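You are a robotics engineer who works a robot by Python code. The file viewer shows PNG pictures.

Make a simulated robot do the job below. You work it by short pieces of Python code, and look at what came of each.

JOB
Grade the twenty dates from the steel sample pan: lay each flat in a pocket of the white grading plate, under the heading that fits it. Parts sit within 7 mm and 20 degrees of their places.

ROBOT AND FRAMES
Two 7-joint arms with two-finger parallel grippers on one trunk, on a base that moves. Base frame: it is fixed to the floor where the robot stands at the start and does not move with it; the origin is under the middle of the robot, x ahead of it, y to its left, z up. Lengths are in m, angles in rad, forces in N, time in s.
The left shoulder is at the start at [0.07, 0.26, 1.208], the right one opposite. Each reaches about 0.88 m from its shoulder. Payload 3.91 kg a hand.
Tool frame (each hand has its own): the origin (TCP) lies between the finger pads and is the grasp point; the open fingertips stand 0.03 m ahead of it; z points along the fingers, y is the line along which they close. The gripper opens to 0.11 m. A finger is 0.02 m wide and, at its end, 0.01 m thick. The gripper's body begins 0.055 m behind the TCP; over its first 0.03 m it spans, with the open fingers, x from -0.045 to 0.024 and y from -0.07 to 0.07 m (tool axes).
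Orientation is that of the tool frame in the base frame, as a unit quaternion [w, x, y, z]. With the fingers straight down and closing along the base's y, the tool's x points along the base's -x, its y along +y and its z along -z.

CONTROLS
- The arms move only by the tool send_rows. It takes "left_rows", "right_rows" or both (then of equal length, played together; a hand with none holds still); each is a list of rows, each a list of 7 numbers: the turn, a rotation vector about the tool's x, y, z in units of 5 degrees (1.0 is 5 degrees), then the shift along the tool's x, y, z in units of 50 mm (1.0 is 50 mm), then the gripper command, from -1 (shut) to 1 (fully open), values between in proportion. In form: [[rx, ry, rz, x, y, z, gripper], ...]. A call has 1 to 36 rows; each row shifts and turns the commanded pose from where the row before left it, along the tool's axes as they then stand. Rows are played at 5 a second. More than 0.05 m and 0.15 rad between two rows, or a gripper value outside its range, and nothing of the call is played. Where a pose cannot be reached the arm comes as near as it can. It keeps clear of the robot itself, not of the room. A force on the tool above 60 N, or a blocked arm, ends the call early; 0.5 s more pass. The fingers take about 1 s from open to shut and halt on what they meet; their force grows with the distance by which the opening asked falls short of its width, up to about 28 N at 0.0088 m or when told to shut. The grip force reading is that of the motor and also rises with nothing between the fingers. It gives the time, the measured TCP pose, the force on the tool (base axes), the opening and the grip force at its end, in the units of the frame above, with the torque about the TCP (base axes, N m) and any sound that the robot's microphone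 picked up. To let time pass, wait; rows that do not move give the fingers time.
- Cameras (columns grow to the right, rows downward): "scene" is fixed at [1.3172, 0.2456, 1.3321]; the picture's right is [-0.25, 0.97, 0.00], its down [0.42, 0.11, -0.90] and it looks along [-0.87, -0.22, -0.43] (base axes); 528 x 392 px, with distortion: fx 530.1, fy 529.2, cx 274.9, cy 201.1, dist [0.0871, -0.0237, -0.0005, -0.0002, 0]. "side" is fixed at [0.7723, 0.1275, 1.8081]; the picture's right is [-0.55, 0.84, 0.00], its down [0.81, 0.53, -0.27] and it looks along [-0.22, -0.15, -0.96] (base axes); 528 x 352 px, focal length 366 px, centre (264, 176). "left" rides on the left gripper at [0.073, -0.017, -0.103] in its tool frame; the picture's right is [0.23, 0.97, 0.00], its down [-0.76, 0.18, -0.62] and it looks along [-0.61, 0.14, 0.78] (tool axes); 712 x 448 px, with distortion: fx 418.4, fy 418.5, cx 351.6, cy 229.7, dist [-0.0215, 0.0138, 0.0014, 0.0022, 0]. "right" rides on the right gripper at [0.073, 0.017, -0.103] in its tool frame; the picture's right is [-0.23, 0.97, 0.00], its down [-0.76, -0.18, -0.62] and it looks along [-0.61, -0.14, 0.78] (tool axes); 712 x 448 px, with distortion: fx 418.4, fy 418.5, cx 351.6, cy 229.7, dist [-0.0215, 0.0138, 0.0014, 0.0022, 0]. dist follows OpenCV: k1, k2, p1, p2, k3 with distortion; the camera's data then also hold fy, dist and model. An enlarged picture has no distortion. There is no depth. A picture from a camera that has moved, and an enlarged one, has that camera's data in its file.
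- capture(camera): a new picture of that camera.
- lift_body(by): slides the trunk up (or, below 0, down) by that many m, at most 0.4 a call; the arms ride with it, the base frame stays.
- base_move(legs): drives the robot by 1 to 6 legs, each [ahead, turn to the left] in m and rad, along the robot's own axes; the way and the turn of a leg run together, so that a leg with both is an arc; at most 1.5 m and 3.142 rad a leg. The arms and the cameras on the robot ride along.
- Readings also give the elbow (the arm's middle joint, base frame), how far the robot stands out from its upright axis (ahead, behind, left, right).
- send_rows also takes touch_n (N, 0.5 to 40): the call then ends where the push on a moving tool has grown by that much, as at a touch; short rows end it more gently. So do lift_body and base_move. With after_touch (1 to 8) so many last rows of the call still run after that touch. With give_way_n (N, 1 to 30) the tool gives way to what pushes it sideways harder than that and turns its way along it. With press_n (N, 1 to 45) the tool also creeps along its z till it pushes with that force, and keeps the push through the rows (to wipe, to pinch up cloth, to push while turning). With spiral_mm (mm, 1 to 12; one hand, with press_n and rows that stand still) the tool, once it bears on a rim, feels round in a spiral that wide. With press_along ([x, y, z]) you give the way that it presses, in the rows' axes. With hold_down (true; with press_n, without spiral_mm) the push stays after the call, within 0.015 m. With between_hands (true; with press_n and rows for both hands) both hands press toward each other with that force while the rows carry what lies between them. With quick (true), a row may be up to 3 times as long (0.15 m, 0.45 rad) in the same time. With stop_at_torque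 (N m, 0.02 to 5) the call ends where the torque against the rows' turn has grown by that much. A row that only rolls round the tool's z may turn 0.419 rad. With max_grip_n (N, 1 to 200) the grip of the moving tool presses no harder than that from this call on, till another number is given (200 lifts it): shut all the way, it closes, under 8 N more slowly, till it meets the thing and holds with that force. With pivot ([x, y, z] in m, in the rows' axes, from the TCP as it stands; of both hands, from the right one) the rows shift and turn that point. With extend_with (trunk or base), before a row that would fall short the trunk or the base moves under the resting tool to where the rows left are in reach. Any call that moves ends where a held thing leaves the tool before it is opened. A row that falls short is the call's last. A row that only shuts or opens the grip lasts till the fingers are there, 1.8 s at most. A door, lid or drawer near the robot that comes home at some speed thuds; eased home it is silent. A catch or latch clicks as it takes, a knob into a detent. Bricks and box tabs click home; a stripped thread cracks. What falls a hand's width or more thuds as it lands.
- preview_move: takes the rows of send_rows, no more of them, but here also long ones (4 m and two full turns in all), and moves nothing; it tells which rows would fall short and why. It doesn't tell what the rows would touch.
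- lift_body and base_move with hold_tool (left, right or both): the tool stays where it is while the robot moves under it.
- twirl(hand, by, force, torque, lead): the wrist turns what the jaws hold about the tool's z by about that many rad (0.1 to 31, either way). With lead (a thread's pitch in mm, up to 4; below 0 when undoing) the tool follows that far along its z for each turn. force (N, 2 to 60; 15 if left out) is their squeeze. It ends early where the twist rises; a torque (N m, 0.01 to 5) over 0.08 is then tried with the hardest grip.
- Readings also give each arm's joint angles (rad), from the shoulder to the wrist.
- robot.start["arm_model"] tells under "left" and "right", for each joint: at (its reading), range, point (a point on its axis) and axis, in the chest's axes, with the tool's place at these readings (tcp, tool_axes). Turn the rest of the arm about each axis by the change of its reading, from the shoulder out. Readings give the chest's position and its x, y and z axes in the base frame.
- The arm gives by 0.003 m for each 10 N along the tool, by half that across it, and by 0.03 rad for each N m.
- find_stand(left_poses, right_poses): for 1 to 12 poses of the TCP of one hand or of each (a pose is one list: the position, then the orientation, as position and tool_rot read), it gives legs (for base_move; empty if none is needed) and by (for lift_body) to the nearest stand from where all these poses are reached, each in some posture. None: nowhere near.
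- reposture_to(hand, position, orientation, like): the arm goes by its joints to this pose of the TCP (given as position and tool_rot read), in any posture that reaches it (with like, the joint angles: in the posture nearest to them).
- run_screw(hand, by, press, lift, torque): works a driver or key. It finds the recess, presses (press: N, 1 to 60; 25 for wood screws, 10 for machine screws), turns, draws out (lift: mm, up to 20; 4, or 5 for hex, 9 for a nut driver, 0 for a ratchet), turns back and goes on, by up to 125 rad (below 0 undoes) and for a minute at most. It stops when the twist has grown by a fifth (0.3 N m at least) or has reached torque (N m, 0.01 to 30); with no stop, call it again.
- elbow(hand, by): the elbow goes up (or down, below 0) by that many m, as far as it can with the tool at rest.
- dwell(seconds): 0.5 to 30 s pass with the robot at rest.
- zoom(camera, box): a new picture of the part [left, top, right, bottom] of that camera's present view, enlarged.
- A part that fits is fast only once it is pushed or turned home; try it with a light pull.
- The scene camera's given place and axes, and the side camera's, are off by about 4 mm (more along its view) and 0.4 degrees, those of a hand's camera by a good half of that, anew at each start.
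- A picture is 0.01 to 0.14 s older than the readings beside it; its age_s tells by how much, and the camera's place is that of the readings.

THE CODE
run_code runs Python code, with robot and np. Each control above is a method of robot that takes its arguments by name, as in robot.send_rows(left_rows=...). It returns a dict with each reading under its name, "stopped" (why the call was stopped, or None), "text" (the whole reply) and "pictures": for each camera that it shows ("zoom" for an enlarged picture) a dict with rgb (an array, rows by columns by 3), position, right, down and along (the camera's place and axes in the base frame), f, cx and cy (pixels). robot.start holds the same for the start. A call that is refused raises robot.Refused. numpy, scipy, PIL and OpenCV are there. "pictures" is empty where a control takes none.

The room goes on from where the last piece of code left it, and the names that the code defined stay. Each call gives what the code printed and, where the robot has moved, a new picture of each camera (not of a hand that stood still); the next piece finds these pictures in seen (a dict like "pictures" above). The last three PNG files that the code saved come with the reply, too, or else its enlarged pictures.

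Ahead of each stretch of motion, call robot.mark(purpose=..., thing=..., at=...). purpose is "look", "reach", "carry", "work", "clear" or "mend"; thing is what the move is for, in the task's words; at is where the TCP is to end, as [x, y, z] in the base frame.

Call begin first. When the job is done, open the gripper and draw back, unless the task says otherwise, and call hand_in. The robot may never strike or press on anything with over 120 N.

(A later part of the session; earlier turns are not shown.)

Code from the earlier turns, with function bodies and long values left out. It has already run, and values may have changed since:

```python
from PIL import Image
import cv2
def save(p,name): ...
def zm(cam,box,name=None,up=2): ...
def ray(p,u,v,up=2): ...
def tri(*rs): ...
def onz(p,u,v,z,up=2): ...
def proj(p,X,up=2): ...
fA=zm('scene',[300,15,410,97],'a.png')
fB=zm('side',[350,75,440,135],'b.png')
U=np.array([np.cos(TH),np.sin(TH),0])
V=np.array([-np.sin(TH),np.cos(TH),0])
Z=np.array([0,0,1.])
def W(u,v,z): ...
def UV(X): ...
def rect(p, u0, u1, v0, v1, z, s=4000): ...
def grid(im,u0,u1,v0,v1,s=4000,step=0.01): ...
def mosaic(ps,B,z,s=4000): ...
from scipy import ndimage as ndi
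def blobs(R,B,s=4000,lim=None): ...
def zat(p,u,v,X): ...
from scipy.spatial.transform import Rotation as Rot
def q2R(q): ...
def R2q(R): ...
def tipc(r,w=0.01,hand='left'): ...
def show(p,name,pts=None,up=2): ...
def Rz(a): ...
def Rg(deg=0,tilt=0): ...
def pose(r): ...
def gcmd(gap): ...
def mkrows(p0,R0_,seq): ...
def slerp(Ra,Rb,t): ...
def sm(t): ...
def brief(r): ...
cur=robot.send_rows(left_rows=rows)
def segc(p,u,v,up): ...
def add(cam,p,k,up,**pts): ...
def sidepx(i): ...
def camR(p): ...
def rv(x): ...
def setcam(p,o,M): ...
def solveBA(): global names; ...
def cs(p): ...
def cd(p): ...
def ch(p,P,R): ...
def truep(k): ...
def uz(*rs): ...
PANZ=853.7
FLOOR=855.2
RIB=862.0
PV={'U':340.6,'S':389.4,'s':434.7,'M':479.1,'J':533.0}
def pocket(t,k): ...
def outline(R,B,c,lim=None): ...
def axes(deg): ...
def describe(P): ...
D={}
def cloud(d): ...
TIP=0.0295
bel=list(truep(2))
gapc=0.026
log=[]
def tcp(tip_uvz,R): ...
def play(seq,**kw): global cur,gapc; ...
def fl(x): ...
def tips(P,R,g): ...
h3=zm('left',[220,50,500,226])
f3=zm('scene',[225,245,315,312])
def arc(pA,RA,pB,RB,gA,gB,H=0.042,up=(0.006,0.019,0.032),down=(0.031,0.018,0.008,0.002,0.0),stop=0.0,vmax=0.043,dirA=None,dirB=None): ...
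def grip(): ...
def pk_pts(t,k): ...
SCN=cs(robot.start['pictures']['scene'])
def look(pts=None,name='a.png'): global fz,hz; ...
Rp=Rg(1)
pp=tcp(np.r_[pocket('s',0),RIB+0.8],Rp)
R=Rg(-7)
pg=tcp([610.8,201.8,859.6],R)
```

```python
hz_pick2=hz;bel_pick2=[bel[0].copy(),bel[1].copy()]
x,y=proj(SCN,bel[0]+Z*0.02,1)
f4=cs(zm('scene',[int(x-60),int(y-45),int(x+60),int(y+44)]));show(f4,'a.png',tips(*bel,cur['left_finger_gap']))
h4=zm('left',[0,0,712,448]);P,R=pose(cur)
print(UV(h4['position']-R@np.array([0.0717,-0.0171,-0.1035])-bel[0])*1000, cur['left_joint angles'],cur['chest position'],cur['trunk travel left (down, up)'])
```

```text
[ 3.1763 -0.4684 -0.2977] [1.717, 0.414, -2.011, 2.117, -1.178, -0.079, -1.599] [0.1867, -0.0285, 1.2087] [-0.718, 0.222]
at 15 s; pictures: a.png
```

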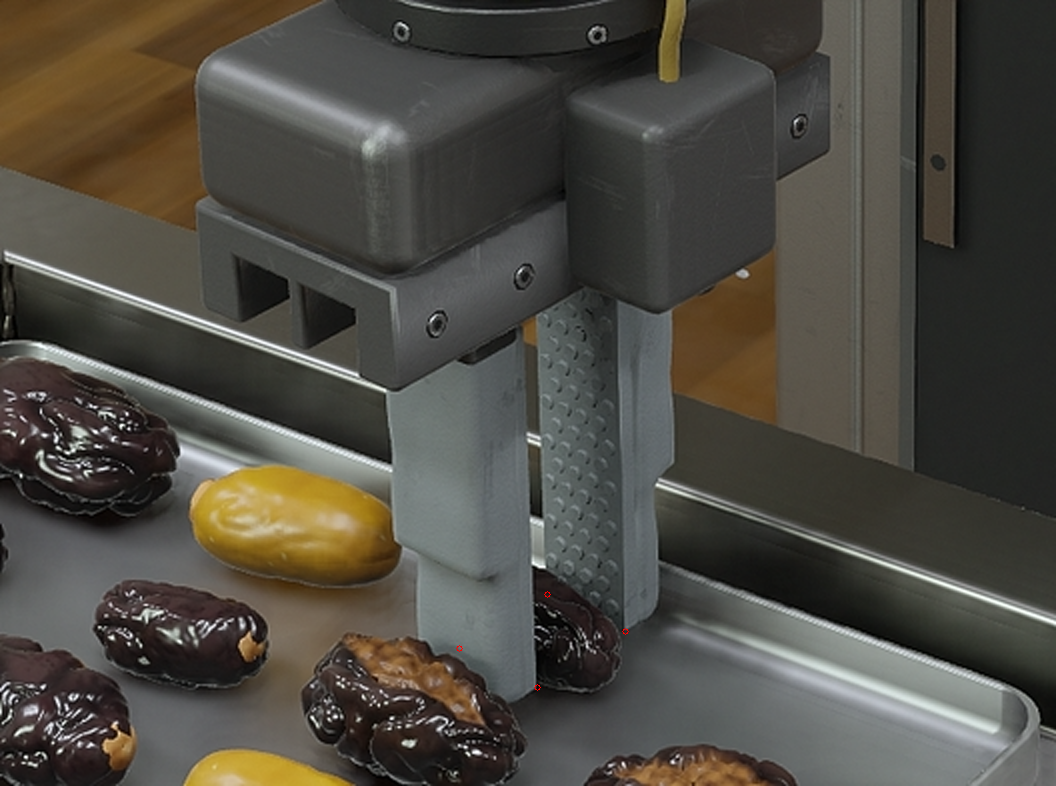

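```python
inpan=set(D)-{19};onplate={}
c,e=tri(ray(cs(fA),225,217),ray(cd(fB),81,135));P,R=truep(0);print(R.T@(c-P),e)
YE=float((R.T@(c-P))[1])
def endface(p,P,R,m=0.0,s=5000):
    xs=np.arange(0.0235+m,-0.0235-m-1e-9,-1/s);zs=np.arange(-0.078-m,-0.056+m+1e-9,1/s)
    X=P+xs[None,:,None]*R[:,0]+YE*R[:,1]+zs[:,None,None]*R[:,2];px=proj(p,X,1)-.5
    return cv2.remap(p['rgb'].mean(2).astype(np.float32),px[...,0].astype(np.float32),px[...,1].astype(np.float32),cv2.INTER_CUBIC)
def hull2(p,X): return cv2.convexHull(proj(p,X,1).astype(np.float32))[:,0,:]
def handshift(p,P,R,gap,where,held=False,rng=3.5):
    h,w=p['rgb'].shape[:2];occ=np.zeros((h,w),np.uint8)
    def box(x0,x1,y0,y1,z0,z1): return np.array([P+R@np.array([x,y,z]) for x in(x0,x1) for y in(y0,y1) for z in(z0,z1)])
    bs=[box(-.0105,.0105,s*gap/2,s*(gap/2+.0105),-.002,.03) for s in(-1,1)]+[box(-.0105,.0105,s*gap/2,s*(gap/2+.016),-.056,.002) for s in(-1,1)]+[box(-.024,.026,-.07,.07,-.058,-.052)]
    if held: bs.append(box(-held,held,-gap/2-.002,gap/2+.002,.018,.036))
    for b in bs: cv2.fillConvexPoly(occ,hull2(p,b).astype(np.int32),1)
    pts=[];nrm=[]
    if where=='pan':
        for i in inpan:
            X=D[i]['cl']@np.array([U,V,Z])/1000
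            if ((X-p['position'])@p['along']).min()<0.03: continue
            H=hull2(p,X)
            if H[:,0].max()<0 or H[:,0].min()>w or H[:,1].max()<0 or H[:,1].min()>h: continue
            cc=H.mean(0)
            for a,b in zip(H,np.roll(H,-1,0)):
                L=np.linalg.norm(b-a)
                if L<1: continue
                n=np.array([b[1]-a[1],a[0]-b[0]])/L;n*=np.sign(n@(a-cc))
                for t in (np.arange(int(L/2)+1)+.5)/(int(L/2)+1):
                    q=a+(b-a)*t;pts.append((onz(p,*(q+n*2.5),D[i]['z']/1000,1),onz(p,*(q-n*2.5),D[i]['z']/1000,1)))
        f=p['rgb'].astype(np.float32);I=1-ndi.binary_fill_holes((f[...,2]<55)|(f[...,0]-f[...,2]>35)|(f[...,0]-f[...,1]>8)&(f[...,1]<110)).astype(np.float32);I=cv2.GaussianBlur(I,(0,0),2.0)
    else:
        for d in onplate.values():
            X=d['cl']@np.array([U,V,Z])/1000
            if ((X-p['position'])@p['along']).min()>0.02: cv2.fillConvexPoly(occ,hull2(p,X).astype(np.int32),1)
        for t in PV:
            for k in range(4):
                c=pk_pts(t,k);m=c.mean(0)
                if (m-p['position'])@p['along']<0.05: continue
                for a,b in((0,1),(1,3),(3,2),(2,0)):
                    n=(c[a]+c[b])/2-m;n/=np.linalg.norm(n)
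                    for s in np.linspace(.12,.88,14): q=c[a]+(c[b]-c[a])*s;pts.append((q+n*0.0006,q-n*0.0006))
        I=cv2.GaussianBlur(np.log(p['rgb'].mean(2).astype(np.float32)+10),(0,0),1.0)
    occ=cv2.dilate(occ,np.ones((19,19),np.uint8));pts=np.array(pts);px=proj(p,pts.mean(1),1)
    ok=(px[:,0]>15)&(px[:,0]<w-15)&(px[:,1]>15)&(px[:,1]<h-15);pts=pts[ok];px=px[ok];pts=pts[occ[px[:,1].astype(int),px[:,0].astype(int)]==0]
    if len(pts)<15: return None
    g=np.arange(-rng,rng+.01,0.2);S=np.zeros((len(g),len(g)))
    for a,du in enumerate(g):
        X=pts[None]-(du*U+g[:,None,None,None]*V)/1000;q=proj(p,X,1)-.5
        v=ndi.map_coordinates(I,[q[...,1],q[...,0]],order=1,mode='nearest');d=v[...,0]-v[...,1]
        S[a]=(d if where=='pan' else np.tanh(d/0.3)).mean(1)
    a,b=np.unravel_index(S.argmax(),S.shape)
    return np.array([g[a],g[b],0.]),pts.mean((0,1)),S.max(),len(pts)
def sceneview():
    x,y=proj(SCN,bel[0]-bel[1][:,2]*0.067+bel[1][:,1]*YE,1)
    return cs(zm('scene',[int(x-45),int(y-33),int(x+45),int(y+34)]))
def locate(where,held=False,apply=True):
    P=bel[0];R=slerp(bel[1],pose(cur)[1],0.6)
    A=np.eye(3)/1.5**2;b=np.zeros(3);info=[]
    hp=ch(zm('left',[60,0,620,352]),P,R);hs=handshift(hp,P,R,cur['left_finger_gap'],where,held)
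    if hs is not None:
        d=UV(hs[1]-hp['position']);d/=np.linalg.norm(d);M=(np.eye(3)-np.outer(d,d))/0.35**2;A+=M;b+=M@hs[0];info+=[np.round(hs[0][:2],1),round(hs[2],2),hs[3]]
    sp=sceneview();im=endface(sp,P,R,0.005);m=cv2.matchTemplate(hp_(im),hp_(TEMP)[25:-25,25:-25],cv2.TM_CCOEFF_NORMED);iy,ix=np.unravel_index(m.argmax(),m.shape)
    s=UV(-(ix-25)*0.2*R[:,0]+(iy-25)*0.2*R[:,2]);d=UV(P-0.067*R[:,2]+YE*R[:,1]-sp['position']);d/=np.linalg.norm(d)
    if m.max()>0.45: M=(np.eye(3)-np.outer(d,d))/0.35**2;A+=M;b+=M@s
    e=np.linalg.solve(A,b);etip=e+UV((R[:,2]-bel[1][:,2])*TIP)*1000
    print('  locate',np.round(etip,1),'hand',info,'scene',np.round(s,1),round(float(m.max()),2))
    if apply: bel[0]=P+W(*e/1000);bel[1]=R
    return etip
def hp_(im): l=np.log(im+10);return cv2.GaussianBlur(l,(0,0),1)-cv2.GaussianBlur(l,(0,0),6)
P=bel[0];R=slerp(bel[1],pose(cur)[1],0.6)
hp=ch(zm('left',[60,0,620,352]),P,R);hs=handshift(hp,P,R,cur['left_finger_gap'],'pan');print(hs)
tp=tips(P,R,cur['left_finger_gap'])
rs=[(W(*hs[0]/1000),(hs[1]-hp['position'])/np.linalg.norm(hs[1]-hp['position']))]*2
for k,(u_,v_) in ((0,(535,691)),(2,(623,630))):
    o,d=ray(f4,u_,v_);rs.append((o-tp[k],d))
e,res_=tri(*rs);print(UV(e)*1000,res_)
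TEMP=endface(sceneview(),P+e,R,0.005)
locate('pan',apply=False)
Image.fromarray(np.clip(TEMP*2,0,255).astype(np.uint8)).save('a.png')
```

```text
[-0.0222 -0.0549 -0.0559] [np.float64(0.1), np.float64(0.1)]
(array([1.5, 0.9, 0. ]), array([ 0.6876, -0.0225,  0.8642]), np.float64(0.4615716338157654), 880)
[1.3285 0.5496 0.6227] [np.float64(0.0), np.float64(0.0), np.float64(0.5), np.float64(0.4)]
  locate [1.3 0.7 0.6] hand [array([1.5, 1.1]), np.float64(0.46), 880] scene [-0.1 -0.6 -0.4] 0.99
at 15 s; pictures: a.png
```

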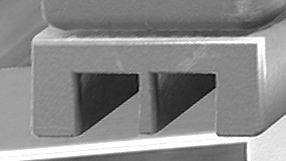

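```python
NAME={'s':'small date','M':'medium date','J':'jumbo date','S':'split date','U':'unripe date'}
def tipnow(): return UV(bel[0]+bel[1][:,2]*TIP)*1000
def grasp(i,pg,R,down=(0.008,0.002,0.0)):
    global held
    play([(pg-R[:,2]*h,R,gapc) for h in down]+[(pg,R,0.0)],max_grip_n=5)
    inpan.discard(i);d=D[i]
    locate('pan',held=d['L']/2000+0.002)
    o=bel[1].T@(W(*np.r_[d['c'],d['z']]/1000)-bel[0]);print('  in hand',np.round(o*1000-[0,0,29.5],1),'W',round(d['Wd'],1));o[1]=0
    held=dict(i=i,o=o,gap=cur['left_finger_gap'])
    assert d['Wd']-6.5<cur['left_finger_gap']*1000<d['Wd']+1,'odd grip'
def moved(d,c,ang):
    q=dict(d);M=Rz(np.radians(ang-d['ang']));q['cl']=(d['cl']-np.r_[d['c'],0])@M.T+np.r_[c,FLOOR-PANZ];q['c']=np.array(c);q['ang']=ang;q['z']=d['z']+FLOOR-PANZ;return q
def carry(k,Rp,drop,du=0,stop=0.008,pic=None):
    d=D[held['i']];c=pocket(d['t'],k)+[du,0]
    pp=W(*np.r_[c,d['z']+FLOOR-PANZ+drop]/1000)-Rp@held['o'];held.update(pp=pp,Rp=Rp,k=k)
    robot.mark(purpose='carry',thing=NAME[d['t']],at=fl(pp))
    play(arc(*bel,pp,Rp,0,0,stop=stop,dirB=Z))
    assert abs(cur['left_finger_gap']-held['gap'])<0.002,'slipped'
    locate('plate',held=d['L']/2000+0.002)
    if pic: look(pk_pts(d['t'],k),pic)
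def release(extra=0.006,shift=0.0,pic=None):
    d=D[held['i']];pp,Rp=held['pp'],held['Rp'];g=held['gap']+extra
    play([(pp+Z*0.002,Rp,0),(pp,Rp,0)])
    assert np.linalg.norm(cur['left_force'])<5,'touching'
    robot.mark(purpose='clear',thing=NAME[d['t']],at=fl(pp))
    play([(pp,Rp,g)])
    onplate[(d['t'],held['k'])]=moved(d,pocket(d['t'],held['k']),0)
    if pic: look(pk_pts(d['t'],held['k']),pic)
def approach(i,pg,R,gap,pic=None):
    robot.mark(purpose='reach',thing=NAME[D[i]['t']],at=fl(pg))
    play(arc(*bel,pg,R,gapc,gap,stop=0.018))
    e=locate('pan');assert np.abs(e).max()<3.2
    if pic: look(np.array([W(*np.r_[D[i]['c'],D[i]['z']]/1000)]),pic)
locate('pan')
R=Rg(-7);pg=tcp([610.6,201.8,859.8],R)
grasp(18,pg,R,down=(0,))
carry(1,Rg(1.5),1.5)
release(0.007,pic='a.png')
R=Rg(11);pg=tcp([647.8,147.4,859.8],R)
approach(15,pg,R,gapc,pic='b.png')
```

```text
locate [1.3 0.7 0.6] hand [array([1.5, 1.1]), np.float64(0.46), 880] scene [-0.1 -0.6 -0.4] 0.99
t 16.3 tip [610.6 201.8 859.8] err [ 0.5 -0.1 -1.8] [0. 0. 0.] [ 0.09 -0.07  0.09] gap 0.015 gf 5.7 F [-0.5, -0.5, -0.1] stop None []
  locate [ 0.4 -0.3 -0. ] hand [array([ 0.3, -0.3]), np.float64(0.48), 850] scene [-0.1 -0.8 -0.4] 0.96
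  in hand [-0.2  0.3 -2.3] W 18.3
t 19.6 tip [630.1 434.5 870.8] err [ 0.4  0.9 -2.1] [0. 0. 0.] [ 0.03 -0.16  0.08] gap 0.0149 gf 5.4 F [0.6, 0.4, 0.8] stop None []
  locate [ 0.1 -0.1 -0. ] hand [array([ 0.1, -0.1]), np.float64(0.56), 296] scene [ 0.  -0.4 -1. ] 0.41
t 20.3 tip [630.1 434.5 862.8] err [ 0.3  1.  -0.1] [0. 0. 0.] [ 0.03 -0.16 -0.17] gap 0.0149 gf 5.3 F [-0.3, 0.3, 0.8] stop None []
t 20.9 tip [630.1 434.5 862.8] err [0.5 1.  0. ] [0. 0. 0.] [-0.07 -0.09 -0.17] gap 0.0215 gf 0.1 F [-0.1, -0.4, 0.5] stop None []
t 24.4 tip [647.8 147.4 877.8] err [ 0.   2.  -0.9] [0. 0. 0.] [ 0.2  -0.12 -0.29] gap 0.0215 gf 0.1 F [0.7, 0.3, 0.2] stop None []
  locate [0.2 0.2 0.1] hand [array([0.1, 0.3]), np.float64(0.54), 1262] scene [ 0.  -0.2 -0.2] 0.56
at 24 s; pictures: scene, left, side, a.png, b.png
```

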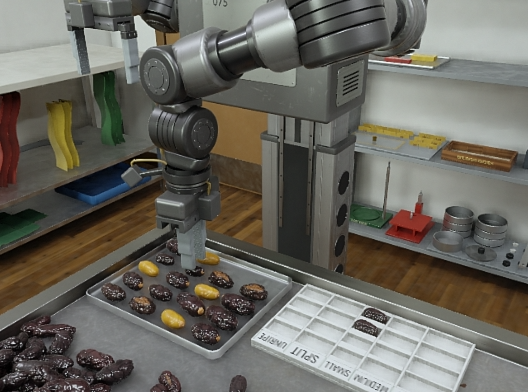

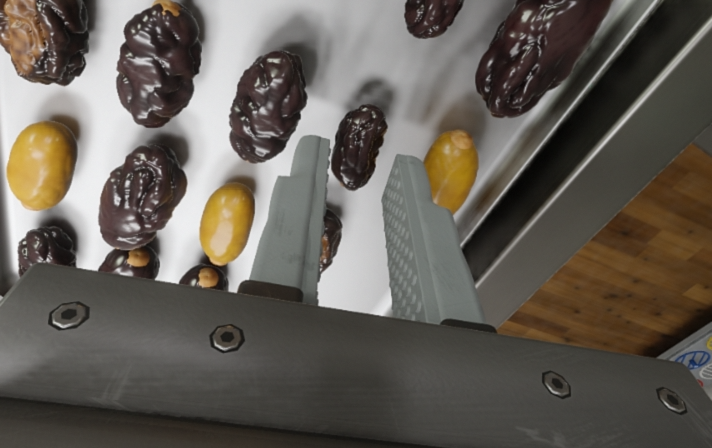

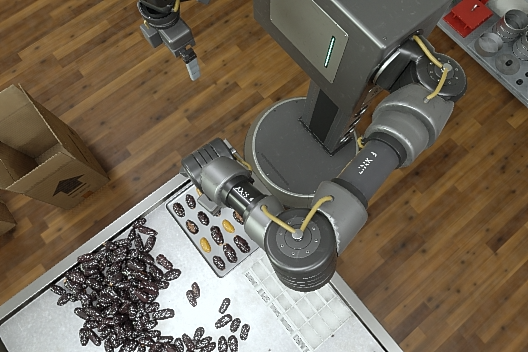

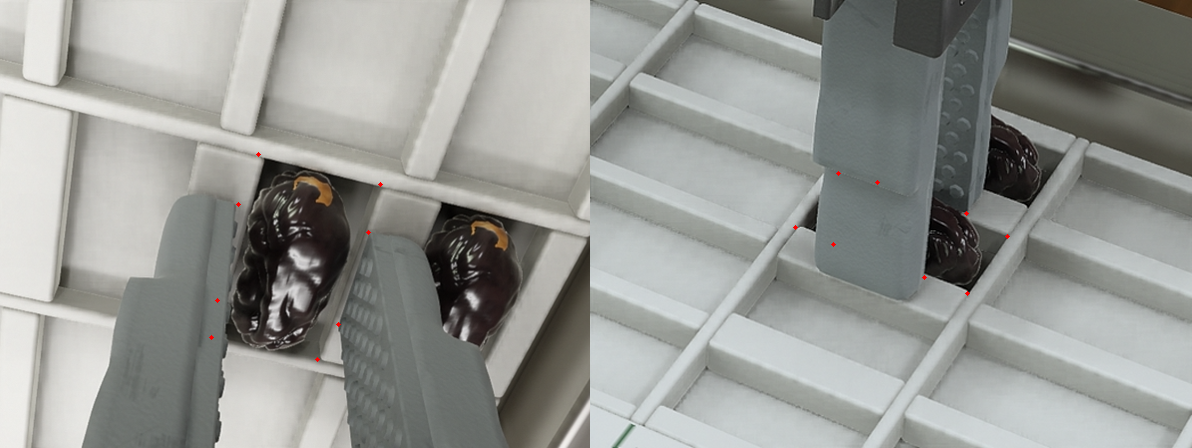

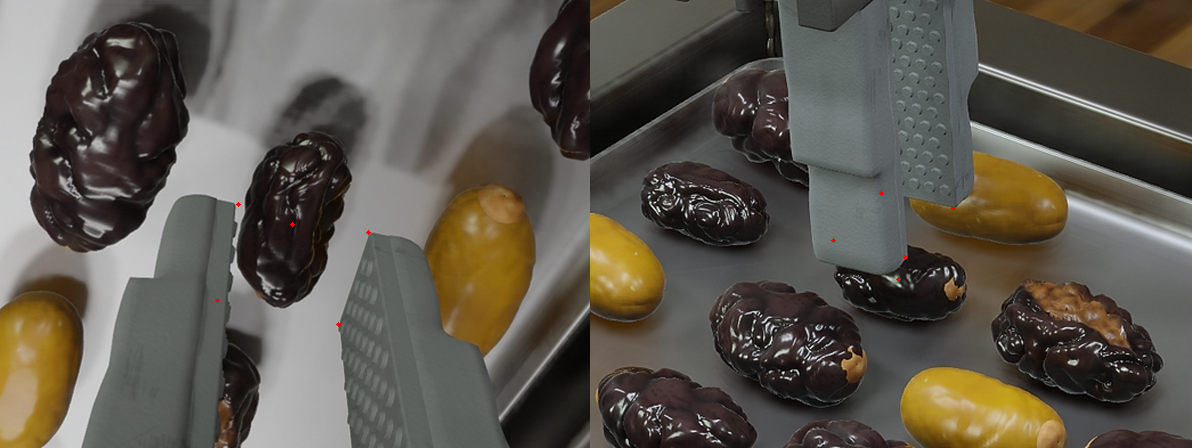

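```python
grasp(15,pg,R)
carry(2,Rg(2),1.5)
release(0.007,pic='a.png')
R=Rg(11);pg=tcp([648.0,85.7,859.8],R)
approach(14,pg,R,gapc)
grasp(14,pg,R)
carry(3,Rg(2),1.5)
release(0.007,pic='b.png')
print(cur['left_joint angles'])
```

```text
t 26.1 tip [647.8 147.4 859.8] err [0.5 1.7 0.2] [0. 0. 0.] [-0.17 -0.3   0.27] gap 0.0148 gf 6.5 F [0.0, 0.3, 0.4] stop None []
  locate [-0.6  0.3 -0.1] hand [array([-0.7,  0.3]), np.float64(0.48), 1131] scene [-0.2  1.   0.4] 0.54
  in hand [ 0.4 -0.5 -2.4] W 18.4
t 29.8 tip [660.9 435.1 870.7] err [ 0.5  2.1 -3. ] [0. 0. 0.] [-0.22  0.29  0.31] gap 0.0148 gf 6.3 F [0.3, 0.2, -0.8] stop None []
  locate [ 0.8 -0.7 -0.5] hand [array([ 1.1, -0.9]), np.float64(0.61), 285] scene [ 0.1 -2.8 -2.2] 0.31
t 30.5 tip [660.9 435.1 862.7] err [-0.9  2.4 -0.2] [0. 0. 0.] [ 0.03 -0.16 -0.26] gap 0.0148 gf 6.2 F [0.1, 1.2, 1.6] stop None []
t 31.1 tip [660.9 435.1 862.7] err [-0.6  2.2 -0.2] [0. 0. 0.] [ 0.    0.   -0.26] gap 0.0219 gf 0.1 F [0.0, 0.4, 3.7] stop None []
t 35.2 tip [648.   85.7 877.8] err [-0.3  1.5 -1.5] [0. 0. 0.] [ 0.33  0.34 -0.38] gap 0.0219 gf 0.0 F [-0.1, -0.4, -0.3] stop None []
  locate [-1.3  0.9 -0.6] hand [array([-1.3,  0.5]), np.float64(0.51), 988] scene [-0.3  1.8  0. ] 0.74
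t 36.9 tip [648.   85.7 859.8] err [ 0.6  2.3 -0.5] [0. 0. 0.] [-0.26  0.02  0.03] gap 0.015 gf 6.0 F [-0.7, -0.2, -0.1] stop None []
  locate [-0.7 -0.2 -0.5] hand [array([-0.7, -0.5]), np.float64(0.46), 765] scene [-0.1  0.6 -0. ] 0.72
  in hand [ 0.1 -0.7 -2.8] W 18.3
t 40.9 tip [691.7 434.8 870.3] err [ 0.8  2.  -0. ] [0. 0. 0.] [ 0.06 -0.32  0.31] gap 0.015 gf 5.4 F [0.3, -0.3, 0.4] stop None []
  locate [ 1.7  0.6 -0.7] hand [array([2.1, 0.3]), np.float64(0.63), 216] scene [ 0.1 -2.6  0.8] 0.33
t 41.7 tip [691.7 434.8 862.3] err [-2.  -0.8  1.3] [0. 0. 0.] [-0.16 -0.03 -0.1 ] gap 0.015 gf 5.8 F [0.5, 0.5, 0.2] stop None []
t 42.3 tip [691.7 434.8 862.3] err [-1.8 -0.7  1. ] [0. 0. 0.] [-0.16 -0.03 -0.1 ] gap 0.0219 gf 0.1 F [-0.9, 0.4, -0.8] stop None []
[1.81, 0.869, -2.162, 1.744, -1.143, 0.087, -2.267]
at 42 s; pictures: scene, left, side, a.png, b.png
```

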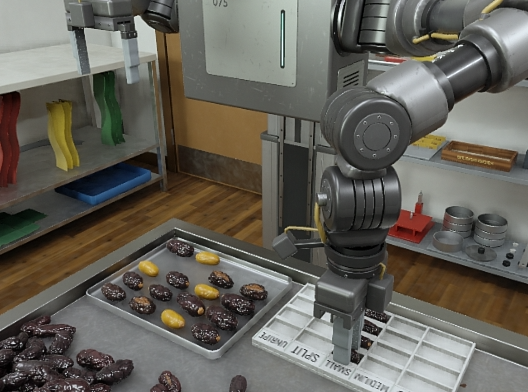

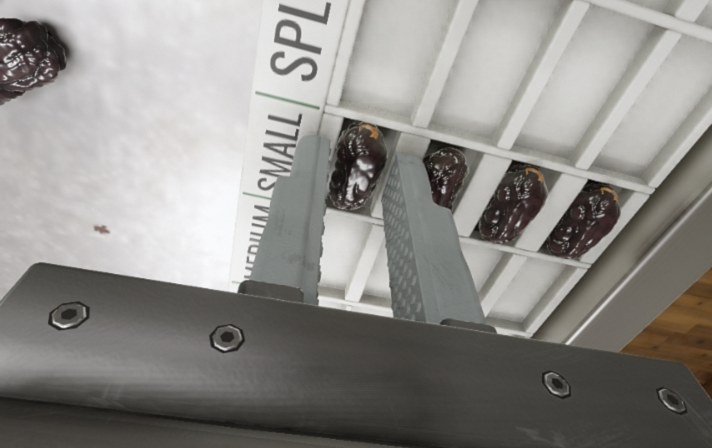

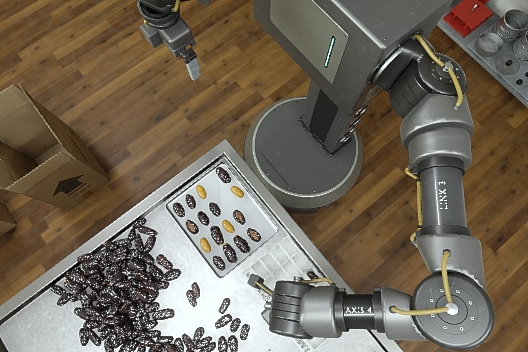

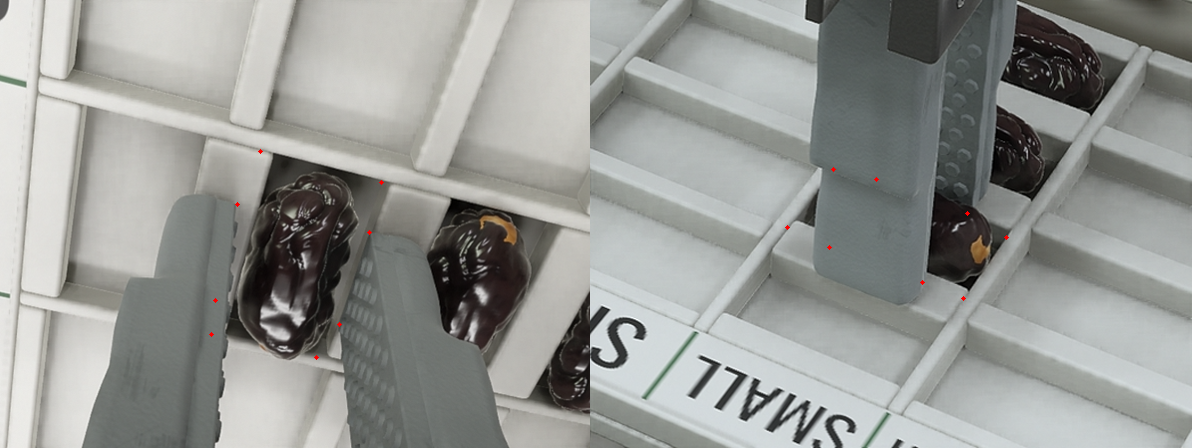

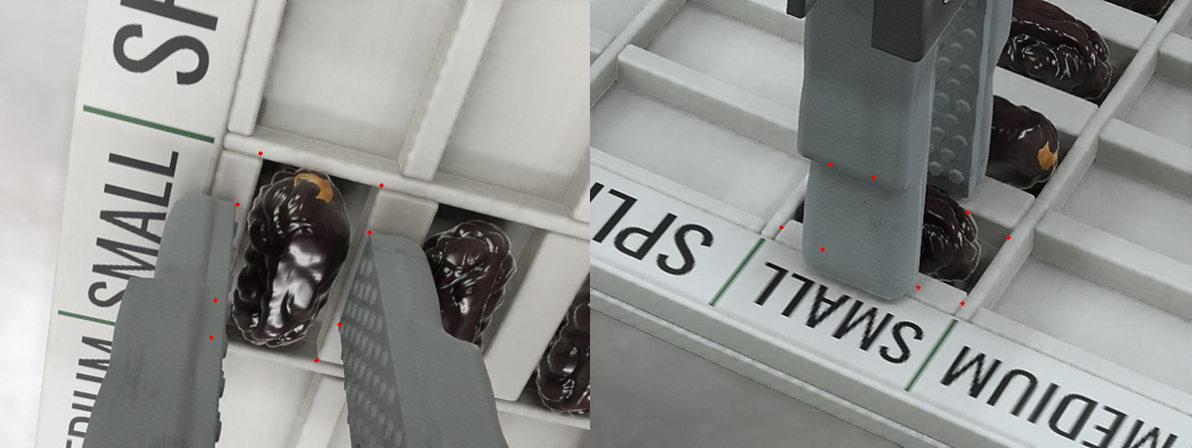

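```python
P=bel[0];R=slerp(bel[1],pose(cur)[1],0.6)
sp=sceneview();im=endface(sp,P,R,0.005)
a=np.clip(np.hstack([TEMP,im])*1.6,0,255).astype(np.uint8)
Image.fromarray(cv2.resize(a,None,fx=2,fy=2)).save('a.png')
show(sp,'b.png',None,1)
show(fz,'c.png',tips(P,R,cur['left_finger_gap']))
hp=ch(zm('left',[60,0,620,352]),P,R);hs=handshift(hp,P,R,cur['left_finger_gap'],'plate');print(hs)
```

```text
(array([-0.1, -0.1,  0. ]), array([0.7402, 0.2059, 0.862 ]), np.float64(0.5806047320365906), 217)
at 42 s; pictures: a.png, b.png, c.png
```

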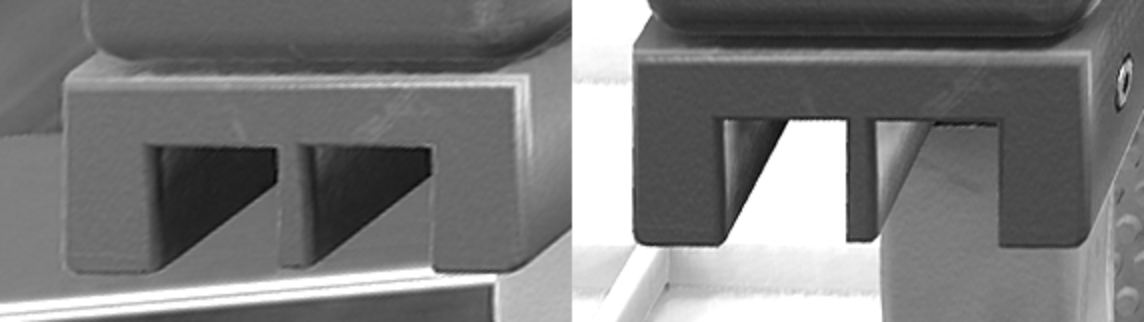

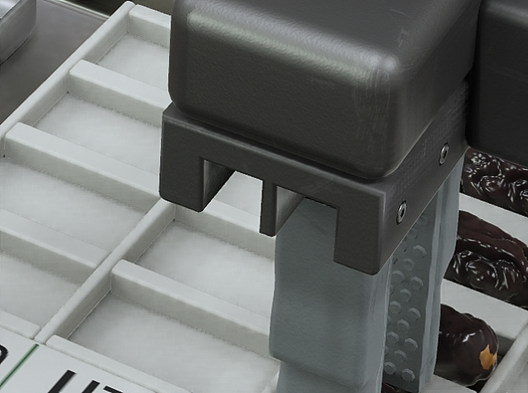

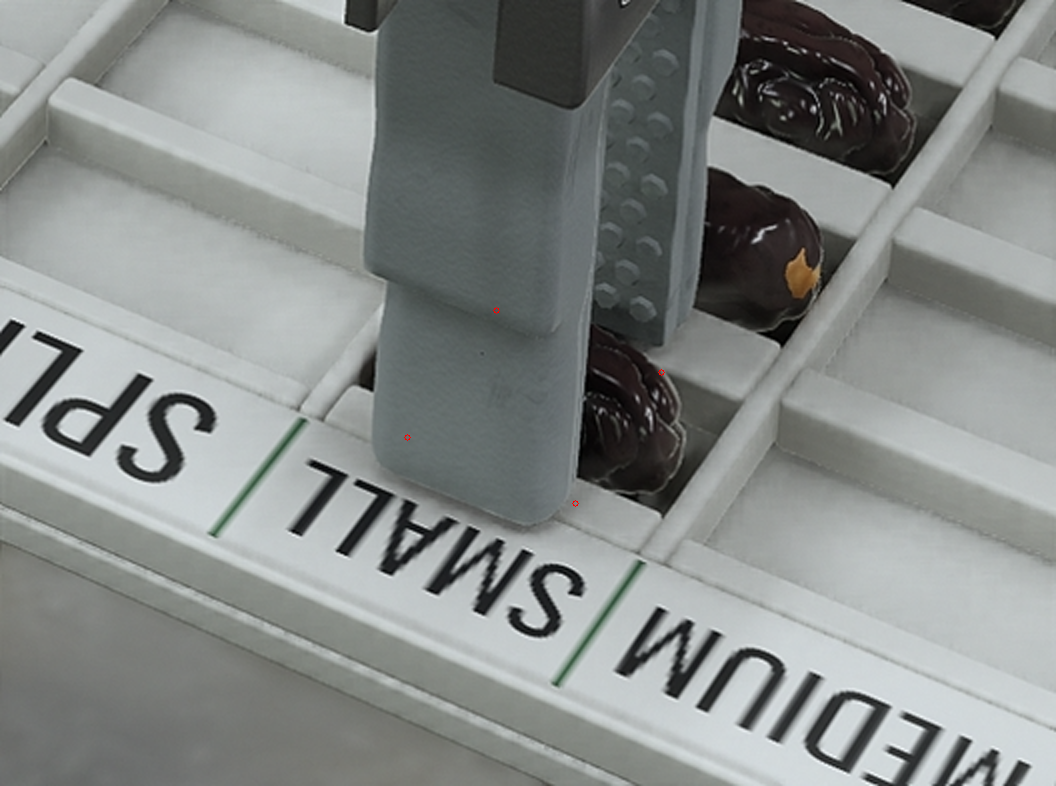

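```python
def facefit(im):
    l=cv2.GaussianBlur(np.log(np.clip(im,0,None)+10),(0,0),0.8);gy,gx=np.gradient(l)
    S=0
    for G,(y0,y1,x0,x1) in [(gy,(72,73,78,136)),(gy,(72,73,155,214)),(gy,(136,137,38,72)),(gy,(136,137,221,256)),(gx,(77,131,138,139)),(gx,(77,131,215,216)),(gx,(47,131,31,32))]:
        k=np.ones((y1-y0,x1-x0),np.float32);k/=k.size
        S=S+cv2.matchTemplate(np.sqrt(np.abs(G[y0-22:y1+22,x0-22:x1+22])).astype(np.float32),k,cv2.TM_CCORR)
    iy,ix=np.unravel_index(S.argmax(),S.shape);return ix-22,iy-22,float(S.max()/np.median(S))
F0=facefit(TEMP);print(F0,facefit(im))
def locate(where,held=False,apply=True):
    P=bel[0];R=slerp(bel[1],pose(cur)[1],0.4)
    A=np.eye(3)/1.2**2;b=np.zeros(3);info=[]
    hp=ch(zm('left',[60,0,620,352]),P,R);hs=handshift(hp,P,R,cur['left_finger_gap'],where,held)
    if hs is not None and hs[2]>0.25:
        d=UV(hs[1]-hp['position']);d/=np.linalg.norm(d);M=(np.eye(3)-np.outer(d,d))/(0.35 if hs[3]>80 else 0.8)**2;A+=M;b+=M@hs[0]
    if hs is not None: info='%.1f %.1f q%.2f n%d'%(hs[0][0],hs[0][1],hs[2],hs[3])
    sp=sceneview();ix,iy,q=facefit(endface(sp,P,R,0.005))
    s=UV(-(ix-F0[0])*0.2*R[:,0]+(iy-F0[1])*0.2*R[:,2]);d=UV(P-0.067*R[:,2]+YE*R[:,1]-sp['position']);d/=np.linalg.norm(d)
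    if q>1.6: M=(np.eye(3)-np.outer(d,d))/0.35**2;A+=M;b+=M@s
    e=np.linalg.solve(A,b);etip=e+UV((R[:,2]-bel[1][:,2])*TIP)*1000
    print('  locate',np.round(etip,1),'hand',info,'scene',np.round(s,1),round(q,2))
    if apply: bel[0]=P+W(*e/1000);bel[1]=R
    return etip
locate('plate')
M3=np.array([U,V,Z])
def wall(u0,u1,z,v0,v1):
    vs=np.arange(v0,v1,1.0);pr=[(u,z) for u in np.linspace(u0,u1,int(abs(u1-u0))+2)]+[(u0,z-k) for k in range(1,12)]
    return np.array([(u,v,zz) for u,zz in pr for v in vs])
WALLS=np.vstack([wall(587.5,586,866,55,295),wall(781.5,783,866,55,295),wall(573,560,875.5,40,570)])
def clear(P,R,gap,pts):
    q=((pts@M3)-P*1000)@R;q=q[(np.abs(q[:,0])<25)&(np.abs(q[:,1])<55)]
    if not len(q): return 15.
    out=15.
    for th,z0,z1,hw in((10,0,29.5,10),(14,-55,0,10.5)):
        a=np.stack([np.abs(q[:,0])-hw,np.abs(np.abs(q[:,1])-gap*500-th/2)-th/2,np.abs(q[:,2]-(z0+z1)/2)-(z1-z0)/2],1)
        out=min(out,(np.linalg.norm(np.maximum(a,0),axis=1)+np.minimum(a.max(1),0)).min())
    return out
def pickpose(i,tilt,off=0,depth=2.8,da=None):
    d=D[i];da={'J':-1,'M':1,'S':1,'U':0.7}[d['t']]*(-1 if i==2 else 1) if da is None else da
    R=Rg(d['ang']+da,tilt);c=d['cb'] if i!=16 else d['c']+[-0.3,-0.2]
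    return W(*np.r_[c,d['z']]/1000)-R[:,2]*(TIP-depth/1000)-R[:,1]*off/1000,R
def pickclear(i,tilt,left,extra=3.0):
    ob=np.vstack([WALLS]+[D[j]['cl'] for j in left if j!=i]);best=None
    for off in np.arange(-2,2.1,.5):
      for ex in (2,3,4,5,6):
        P,R=pickpose(i,tilt,off);g=(D[i]['Wd']+ex)/1000
        c=min(clear(P,R,g,ob),ex/2-abs(off))
        if best is None or c>best[0]+0.05: best=(round(float(c),1),float(off),ex)
    return best
def dropfor(i,k,tilt,occ,depth=2.8,du=0,margin=0.8):
    d=D[i];R=Rg(0,tilt);c=pocket(d['t'],k)+[du,0];hw={'U':12.1,'S':12.9,'M':12.2,'J':14.2}[d['t']]
    ribs=np.array([(u,v,RIB) for u in np.arange(583,732,.5) for v in (c[1]-8,c[1],c[1]+8) if min(abs(u-pocket(d['t'],j)[0]) for j in range(4))>=hw])
    ob=np.vstack([WALLS,ribs]+[(onplate[(d['t'],j)] if (d['t'],j) in onplate else moved(d,pocket(d['t'],j),0))['cl'] for j in occ])
    for drop in np.arange(0.5,20,.25):
        P=W(*np.r_[c,d['z']+FLOOR-PANZ+drop]/1000)-R[:,2]*(TIP-depth/1000)
        if min(clear(P,R,(d['Wd']+e)/1000,ob) for e in(-3.3,1.2))>margin: return float(drop)
for i in (10,9,12,8):
    print(D[i]['t'],[(t,dropfor(i,0,t,[]),dropfor(i,1,t,[0]),dropfor(i,3,t,[2])) for t in (0,-5,-8,-10,-12,-15)])
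for i in sorted(inpan): print(i,D[i]['t'],np.round(D[i]['c']),[(t,pickclear(i,t,inpan),pickclear(i,t,[])[0]) for t in (0,-10)])
```

```text
(np.int64(1), np.int64(1), 2.946913957595825) (np.int64(-2), np.int64(-12), 5.177647590637207)
  locate [ 0.2 -0.7  2. ] hand -0.1 -0.1 q0.58 n217 scene [ 0.  -0.4  2.8] 5.24
U [(0, 0.5, 9.75, 9.75), (-5, 1.25, 8.25, 8.25), (-8, 2.25, 7.25, 7.25), (-10, 3.0, 6.5, 6.5), (-12, 3.75, 5.5, 5.5), (-15, 4.75, 4.75, 5.0)]
M [(0, 0.5, 11.0, 11.0), (-5, 2.25, 9.25, 9.25), (-8, 3.25, 8.0, 8.0), (-10, 4.0, 7.25, 7.25), (-12, 4.5, 6.25, 6.25), (-15, 5.75, 5.75, 6.25)]
S [(0, 0.5, 12.0, 12.0), (-5, 1.75, 10.0, 10.0), (-8, 2.75, 8.75, 8.75), (-10, 3.5, 8.0, 8.0), (-12, 4.0, 7.25, 7.25), (-15, 5.0, 5.75, 6.25)]
J [(0, 0.5, 14.25, 14.25), (-5, 0.5, 12.0, 12.0), (-8, 0.75, 10.75, 10.75), (-10, 1.25, 10.0, 10.0), (-12, 2.0, 9.0, 9.0), (-15, 3.0, 7.75, 7.75)]
0 S [758. 146.] [(0, (-0.6, -0.5, 2), -0.1), (-10, (-0.6, -1.5, 2), -0.5)]
1 U [759. 204.] [(0, (0.0, -1.5, 3), 0.0), (-10, (-0.0, -1.5, 3), -0.0)]
2 S [758.  87.] [(0, (-0.3, -1.0, 2), -0.3), (-10, (-0.5, -1.5, 2), -0.5)]
3 M [758. 261.] [(0, (-1.2, 1.0, 2), 0.5), (-10, (-1.4, 0.5, 2), 0.0)]
4 J [722. 260.] [(0, (-2.0, 0.5, 2), 3.0), (-10, (-1.8, 0.0, 2), 3.0)]
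5 J [721. 203.] [(0, (-0.2, 1.0, 2), 3.0), (-10, (-0.1, 1.0, 2), 3.0)]
6 M [722.  89.] [(0, (0.6, -1.0, 4), 3.0), (-10, (0.5, -1.5, 4), 3.0)]
7 M [722. 146.] [(0, (0.5, -1.0, 3), 3.0), (-10, (0.2, -1.5, 4), 3.0)]
8 J [686. 261.] [(0, (-0.6, -1.0, 2), 3.0), (-10, (-0.6, -2.0, 3), 3.0)]
9 M [685. 145.] [(0, (1.5, -1.5, 6), 3.0), (-10, (1.4, -1.5, 6), 3.0)]
10 U [685. 203.] [(0, (-0.7, -2.0, 3), 3.0), (-10, (-1.0, -2.0, 2), 3.0)]
11 U [685.  86.] [(0, (1.9, -1.0, 6), 3.0), (-10, (1.5, -1.5, 6), 3.0)]
12 S [648. 201.] [(0, (1.7, -1.0, 6), 3.0), (-10, (1.5, -1.5, 6), 3.0)]
13 S [647. 262.] [(0, (0.3, -2.0, 5), 3.0), (-10, (-0.0, -2.0, 4), 3.0)]
16 J [612.  86.] [(0, (0.0, 1.0, 2), 0.0), (-10, (1.1, -1.5, 6), 1.1)]
17 U [610. 146.] [(0, (0.0, 1.0, 2), 0.0), (-10, (0.0, 1.0, 2), 0.0)]
at 42 s; pictures: 123_zoom.png, 124_zoom.png
```

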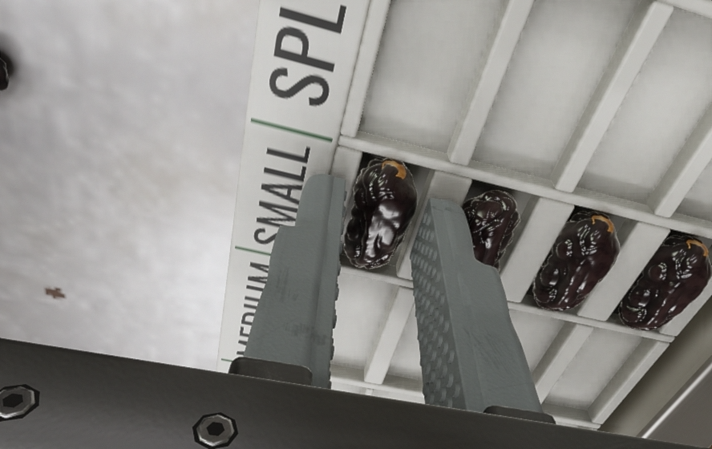

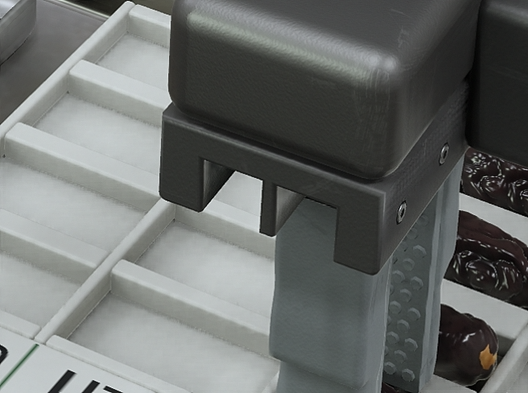

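```python
PLAN=[(12,3,0),(13,2,14),(17,3,-14),(11,2,14),(10,1,14),(9,3,0),(16,3,-12),(8,2,16),(7,2,14),(6,1,14),(4,1,16),(5,0,16),(3,0,14),(1,0,14),(2,1,14),(0,0,14)]
left=set(inpan)
for i,k,t in PLAN:
    print(i,D[i]['t'],k,t,pickclear(i,t,left),'drop',dropfor(i,k,t,list(range(k+1,4)),3.0));left.discard(i)
def prev(P,R):
    rv_=Rot.from_matrix(bel[1].T@R).as_rotvec();d=bel[1].T@(P-bel[0])
    return robot.preview_move(left_rows=[[float(x) for x in list(np.degrees(rv_)/5)+list(d/0.05)]+[gcmd(gapc)]])['text']
for i,t in((17,-14),(16,-12),(2,14),(13,14)): print(i,prev(*pickpose(i,t)))
print(prev(tcp([599,533,872],Rg(0,16)),Rg(0,16)),prev(tcp([692,533,865],Rg(0,-12)),Rg(0,-12)),prev(tcp([599,340,868],Rg(0,14)),Rg(0,14)))
Image.new('RGB',(8,8)).save('a.png')
```

```text
12 S 3 0 (1.7, -1.0, 6) drop 0.5
13 S 2 14 (0.4, -2.0, 5) drop 6.5
17 U 3 -14 (0.9, -2.0, 6) drop 4.75
11 U 2 14 (2.2, -0.5, 6) drop 4.75
10 U 1 14 (-0.5, -2.0, 3) drop 4.5
9 M 3 0 (1.5, -1.5, 6) drop 0.75
16 J 3 -12 (2.0, -1.0, 6) drop 3.5
8 J 2 16 (0.0, -2.0, 4) drop 8.0
7 M 2 14 (0.7, -2.0, 6) drop 5.75
6 M 1 14 (1.0, -2.0, 6) drop 5.75
4 J 1 16 (1.0, -2.0, 6) drop 8.0
5 J 0 16 (1.8, -1.0, 6) drop 9.0
3 M 0 14 (0.5, -2.0, 5) drop 5.75
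1 U 0 14 (1.0, -2.0, 6) drop 4.0
2 S 1 14 (0.7, -2.0, 6) drop 6.5
0 S 0 14 (0.7, -2.0, 6) drop 6.5
17 every row is in reach
16 every row is in reach
2 every row is in reach
13 every row is in reach
every row is in reach every row is in reach every row is in reach
at 42 s; pictures: scene, side, a.png
```

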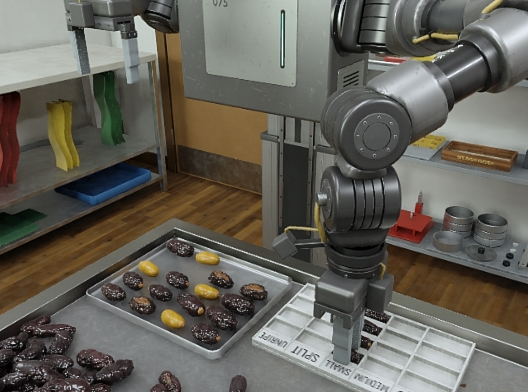

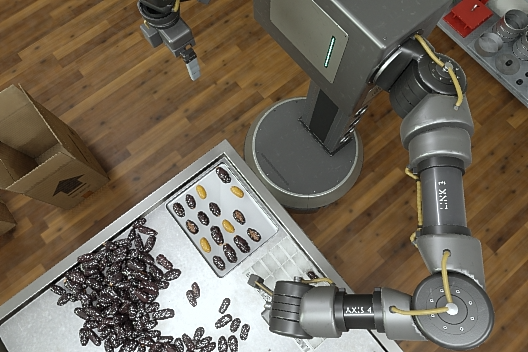

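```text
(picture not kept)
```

```python
def plan_pick(i,tilt,depth,along=0.0,da=None):
    ob=np.vstack([WALLS]+[D[j]['cl'] for j in inpan if j!=i]);best=None
    for ex in (2.2,3,4,5):
        for off in (0,-.4,.4,-.8,.8):
            P,R=pickpose(i,tilt,off,depth,da);P=P-R[:,0]*along/1000;g=(D[i]['Wd']+ex)/1000
            co=clear(P,R,g,ob);ci=ex/2-abs(off);c=min(co+0.5,ci)
            if best is None or c>best[0]+0.1: best=(c,P,R,g+0.0004,co,ci,off)
    print('date',i,D[i]['t'],'clear out %.1f in %.1f off %.1f gap %.1f'%(best[4],best[5],best[6],best[3]*1000))
    return best[1:4]
def reach(i,tilt,along=0.0,da=None,pic=None):
    global nxt
    depth={'U':3.0,'M':2.8,'S':3.0,'J':3.6}[D[i]['t']] if tilt==0 else 3.2
    P,R,g=plan_pick(i,tilt,depth,along,da)
    if abs(g-gapc)<0.003: print('  small gap change',round((g-gapc)*1000,1))
    approach(i,P,R,g,pic);nxt=(i,P,R,tilt)
def bring(k,pic=None):
    i,P,R,tilt=nxt;d=D[i]
    grasp(i,P,R)
    depth=29.5-held['o'][2]*1000
    drop=dropfor(i,k,tilt,[j for j in range(4) if (d['t'],j) in onplate],depth,margin=0.9);print('  drop',drop)
    da={'J':-1,'M':1,'S':1,'U':0.7}[d['t']]*(-1 if i==2 else 1)
    carry(k,Rg(da*0.5,tilt),drop,pic=pic)
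reach(12,0)
bring(3)
release(0.0075,pic='a.png')
print(plan_pick(13,14,3.2)[2],gapc)
```

```text
date 12 S clear out 1.7 in 2.0 off 0.0 gap 29.6
t 45.3 tip [648.  201.7 879. ] err [-2.2  1.  -1.9] [0. 0. 0.] [-0.12  0.23  0.16] gap 0.0297 gf 0.1 F [-0.6, 1.1, 0.0] stop None []
  locate [-2.3  0.5 -0.7] hand -2.7 0.3 q0.51 n1116 scene [0.  2.4 0.8] 4.34
t 47.4 tip [648.  201.7 861. ] err [ 1.   0.4 -0.1] [0. 0. 0.] [ 0.18 -0.14 -0.26] gap 0.0201 gf 5.1 F [-0.4, -0.1, 0.9] stop None []
  locate [-0.3 -0.9  0.5] hand -0.3 -0.7 q0.45 n923 scene [-0.  -0.8  0.8] 3.13
  in hand [-0.4 -0.4 -2.5] W 25.2
  drop 0.5
t 50.2 tip [691.8 389.  871.5] err [ 1.3  2.9 -0.6] [0. 0. 0.] [ 0.16  0.03 -0.16] gap 0.0201 gf 4.5 F [-0.1, 0.3, -0.4] stop None []
  locate [2.4 1.4 0.6] hand 2.9 1.5 q0.62 n258 scene [-0.   0.4 -0.6] 4.43
t 51.3 tip [691.8 389.  863.5] err [-0.8  0.6 -1.2] [0. 0. 0.] [ 0.03 -0.16  0.25] gap 0.0201 gf 4.3 F [1.0, 0.1, 0.1] stop None []
t 51.9 tip [691.8 389.  863.5] err [-0.6  0.5 -1.2] [0. 0. 0.] [ 0.03 -0.16  0.25] gap 0.0279 gf 0.0 F [0.6, -0.5, 0.5] stop None []
date 13 S clear out 0.1 in 0.7 off -0.4 gap 28.0
0.027976114357754815 0.0276
at 52 s; pictures: scene, left, side, a.png
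```

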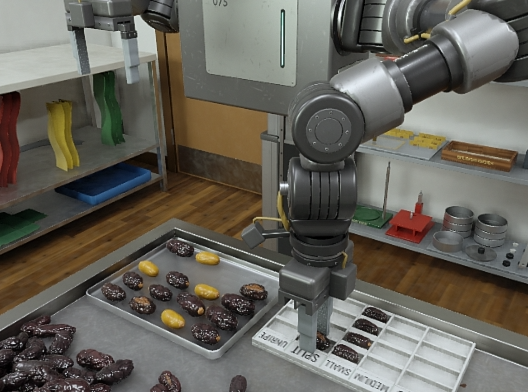

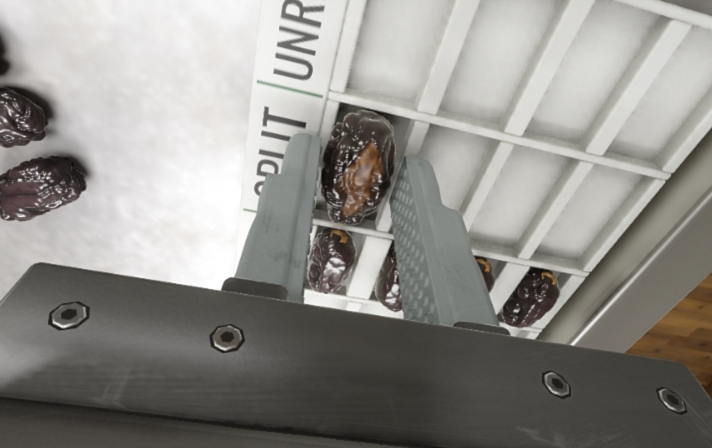

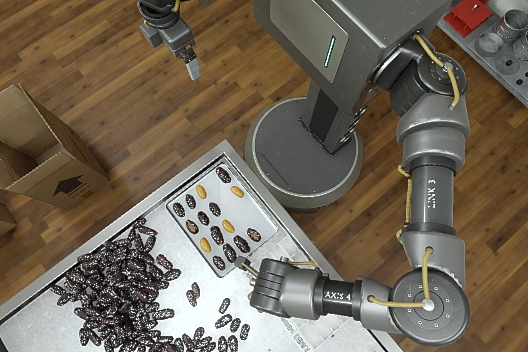

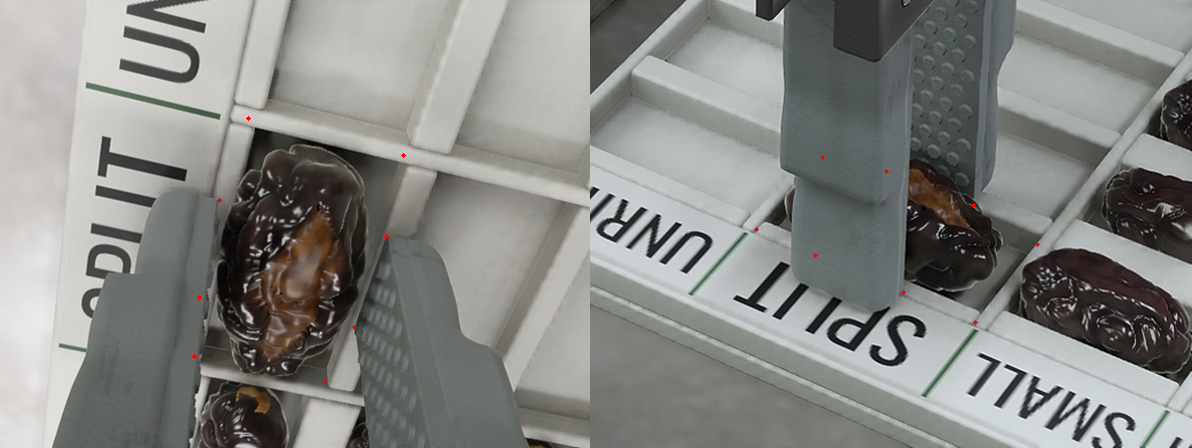

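```python
import time
locate('plate')
reach(13,14)
time.sleep(0.3)
locate('pan')
look(np.array([W(*np.r_[D[13]['c'],D[13]['z']]/1000)]),'a.png')
```

```text
locate [ 0.7 -0.6  0.2] hand 1.5 -1.1 q0.66 n255 scene [ 0.  -0.4  0.6] 4.25
date 13 S clear out 0.1 in 0.7 off -0.4 gap 28.0
  small gap change 0.4
t 54.3 tip [643.4 260.4 878.3] err [-3.   1.2 -1.4] [0. 0. 0.] [ 0.1   0.27 -0.31] gap 0.0279 gf 0.1 F [0.9, -1.1, 0.9] stop None []
  locate [-2.7  0.4 -0.8] hand -3.3 0.1 q0.38 n647 scene [-0.4  1.8  0.6] 3.72
  locate [-0.5 -0.3 -0.2] hand -0.7 -0.3 q0.41 n636 scene [ 0.  -0.2 -0. ] 3.63
at 54 s; pictures: scene, left, side, a.png
```

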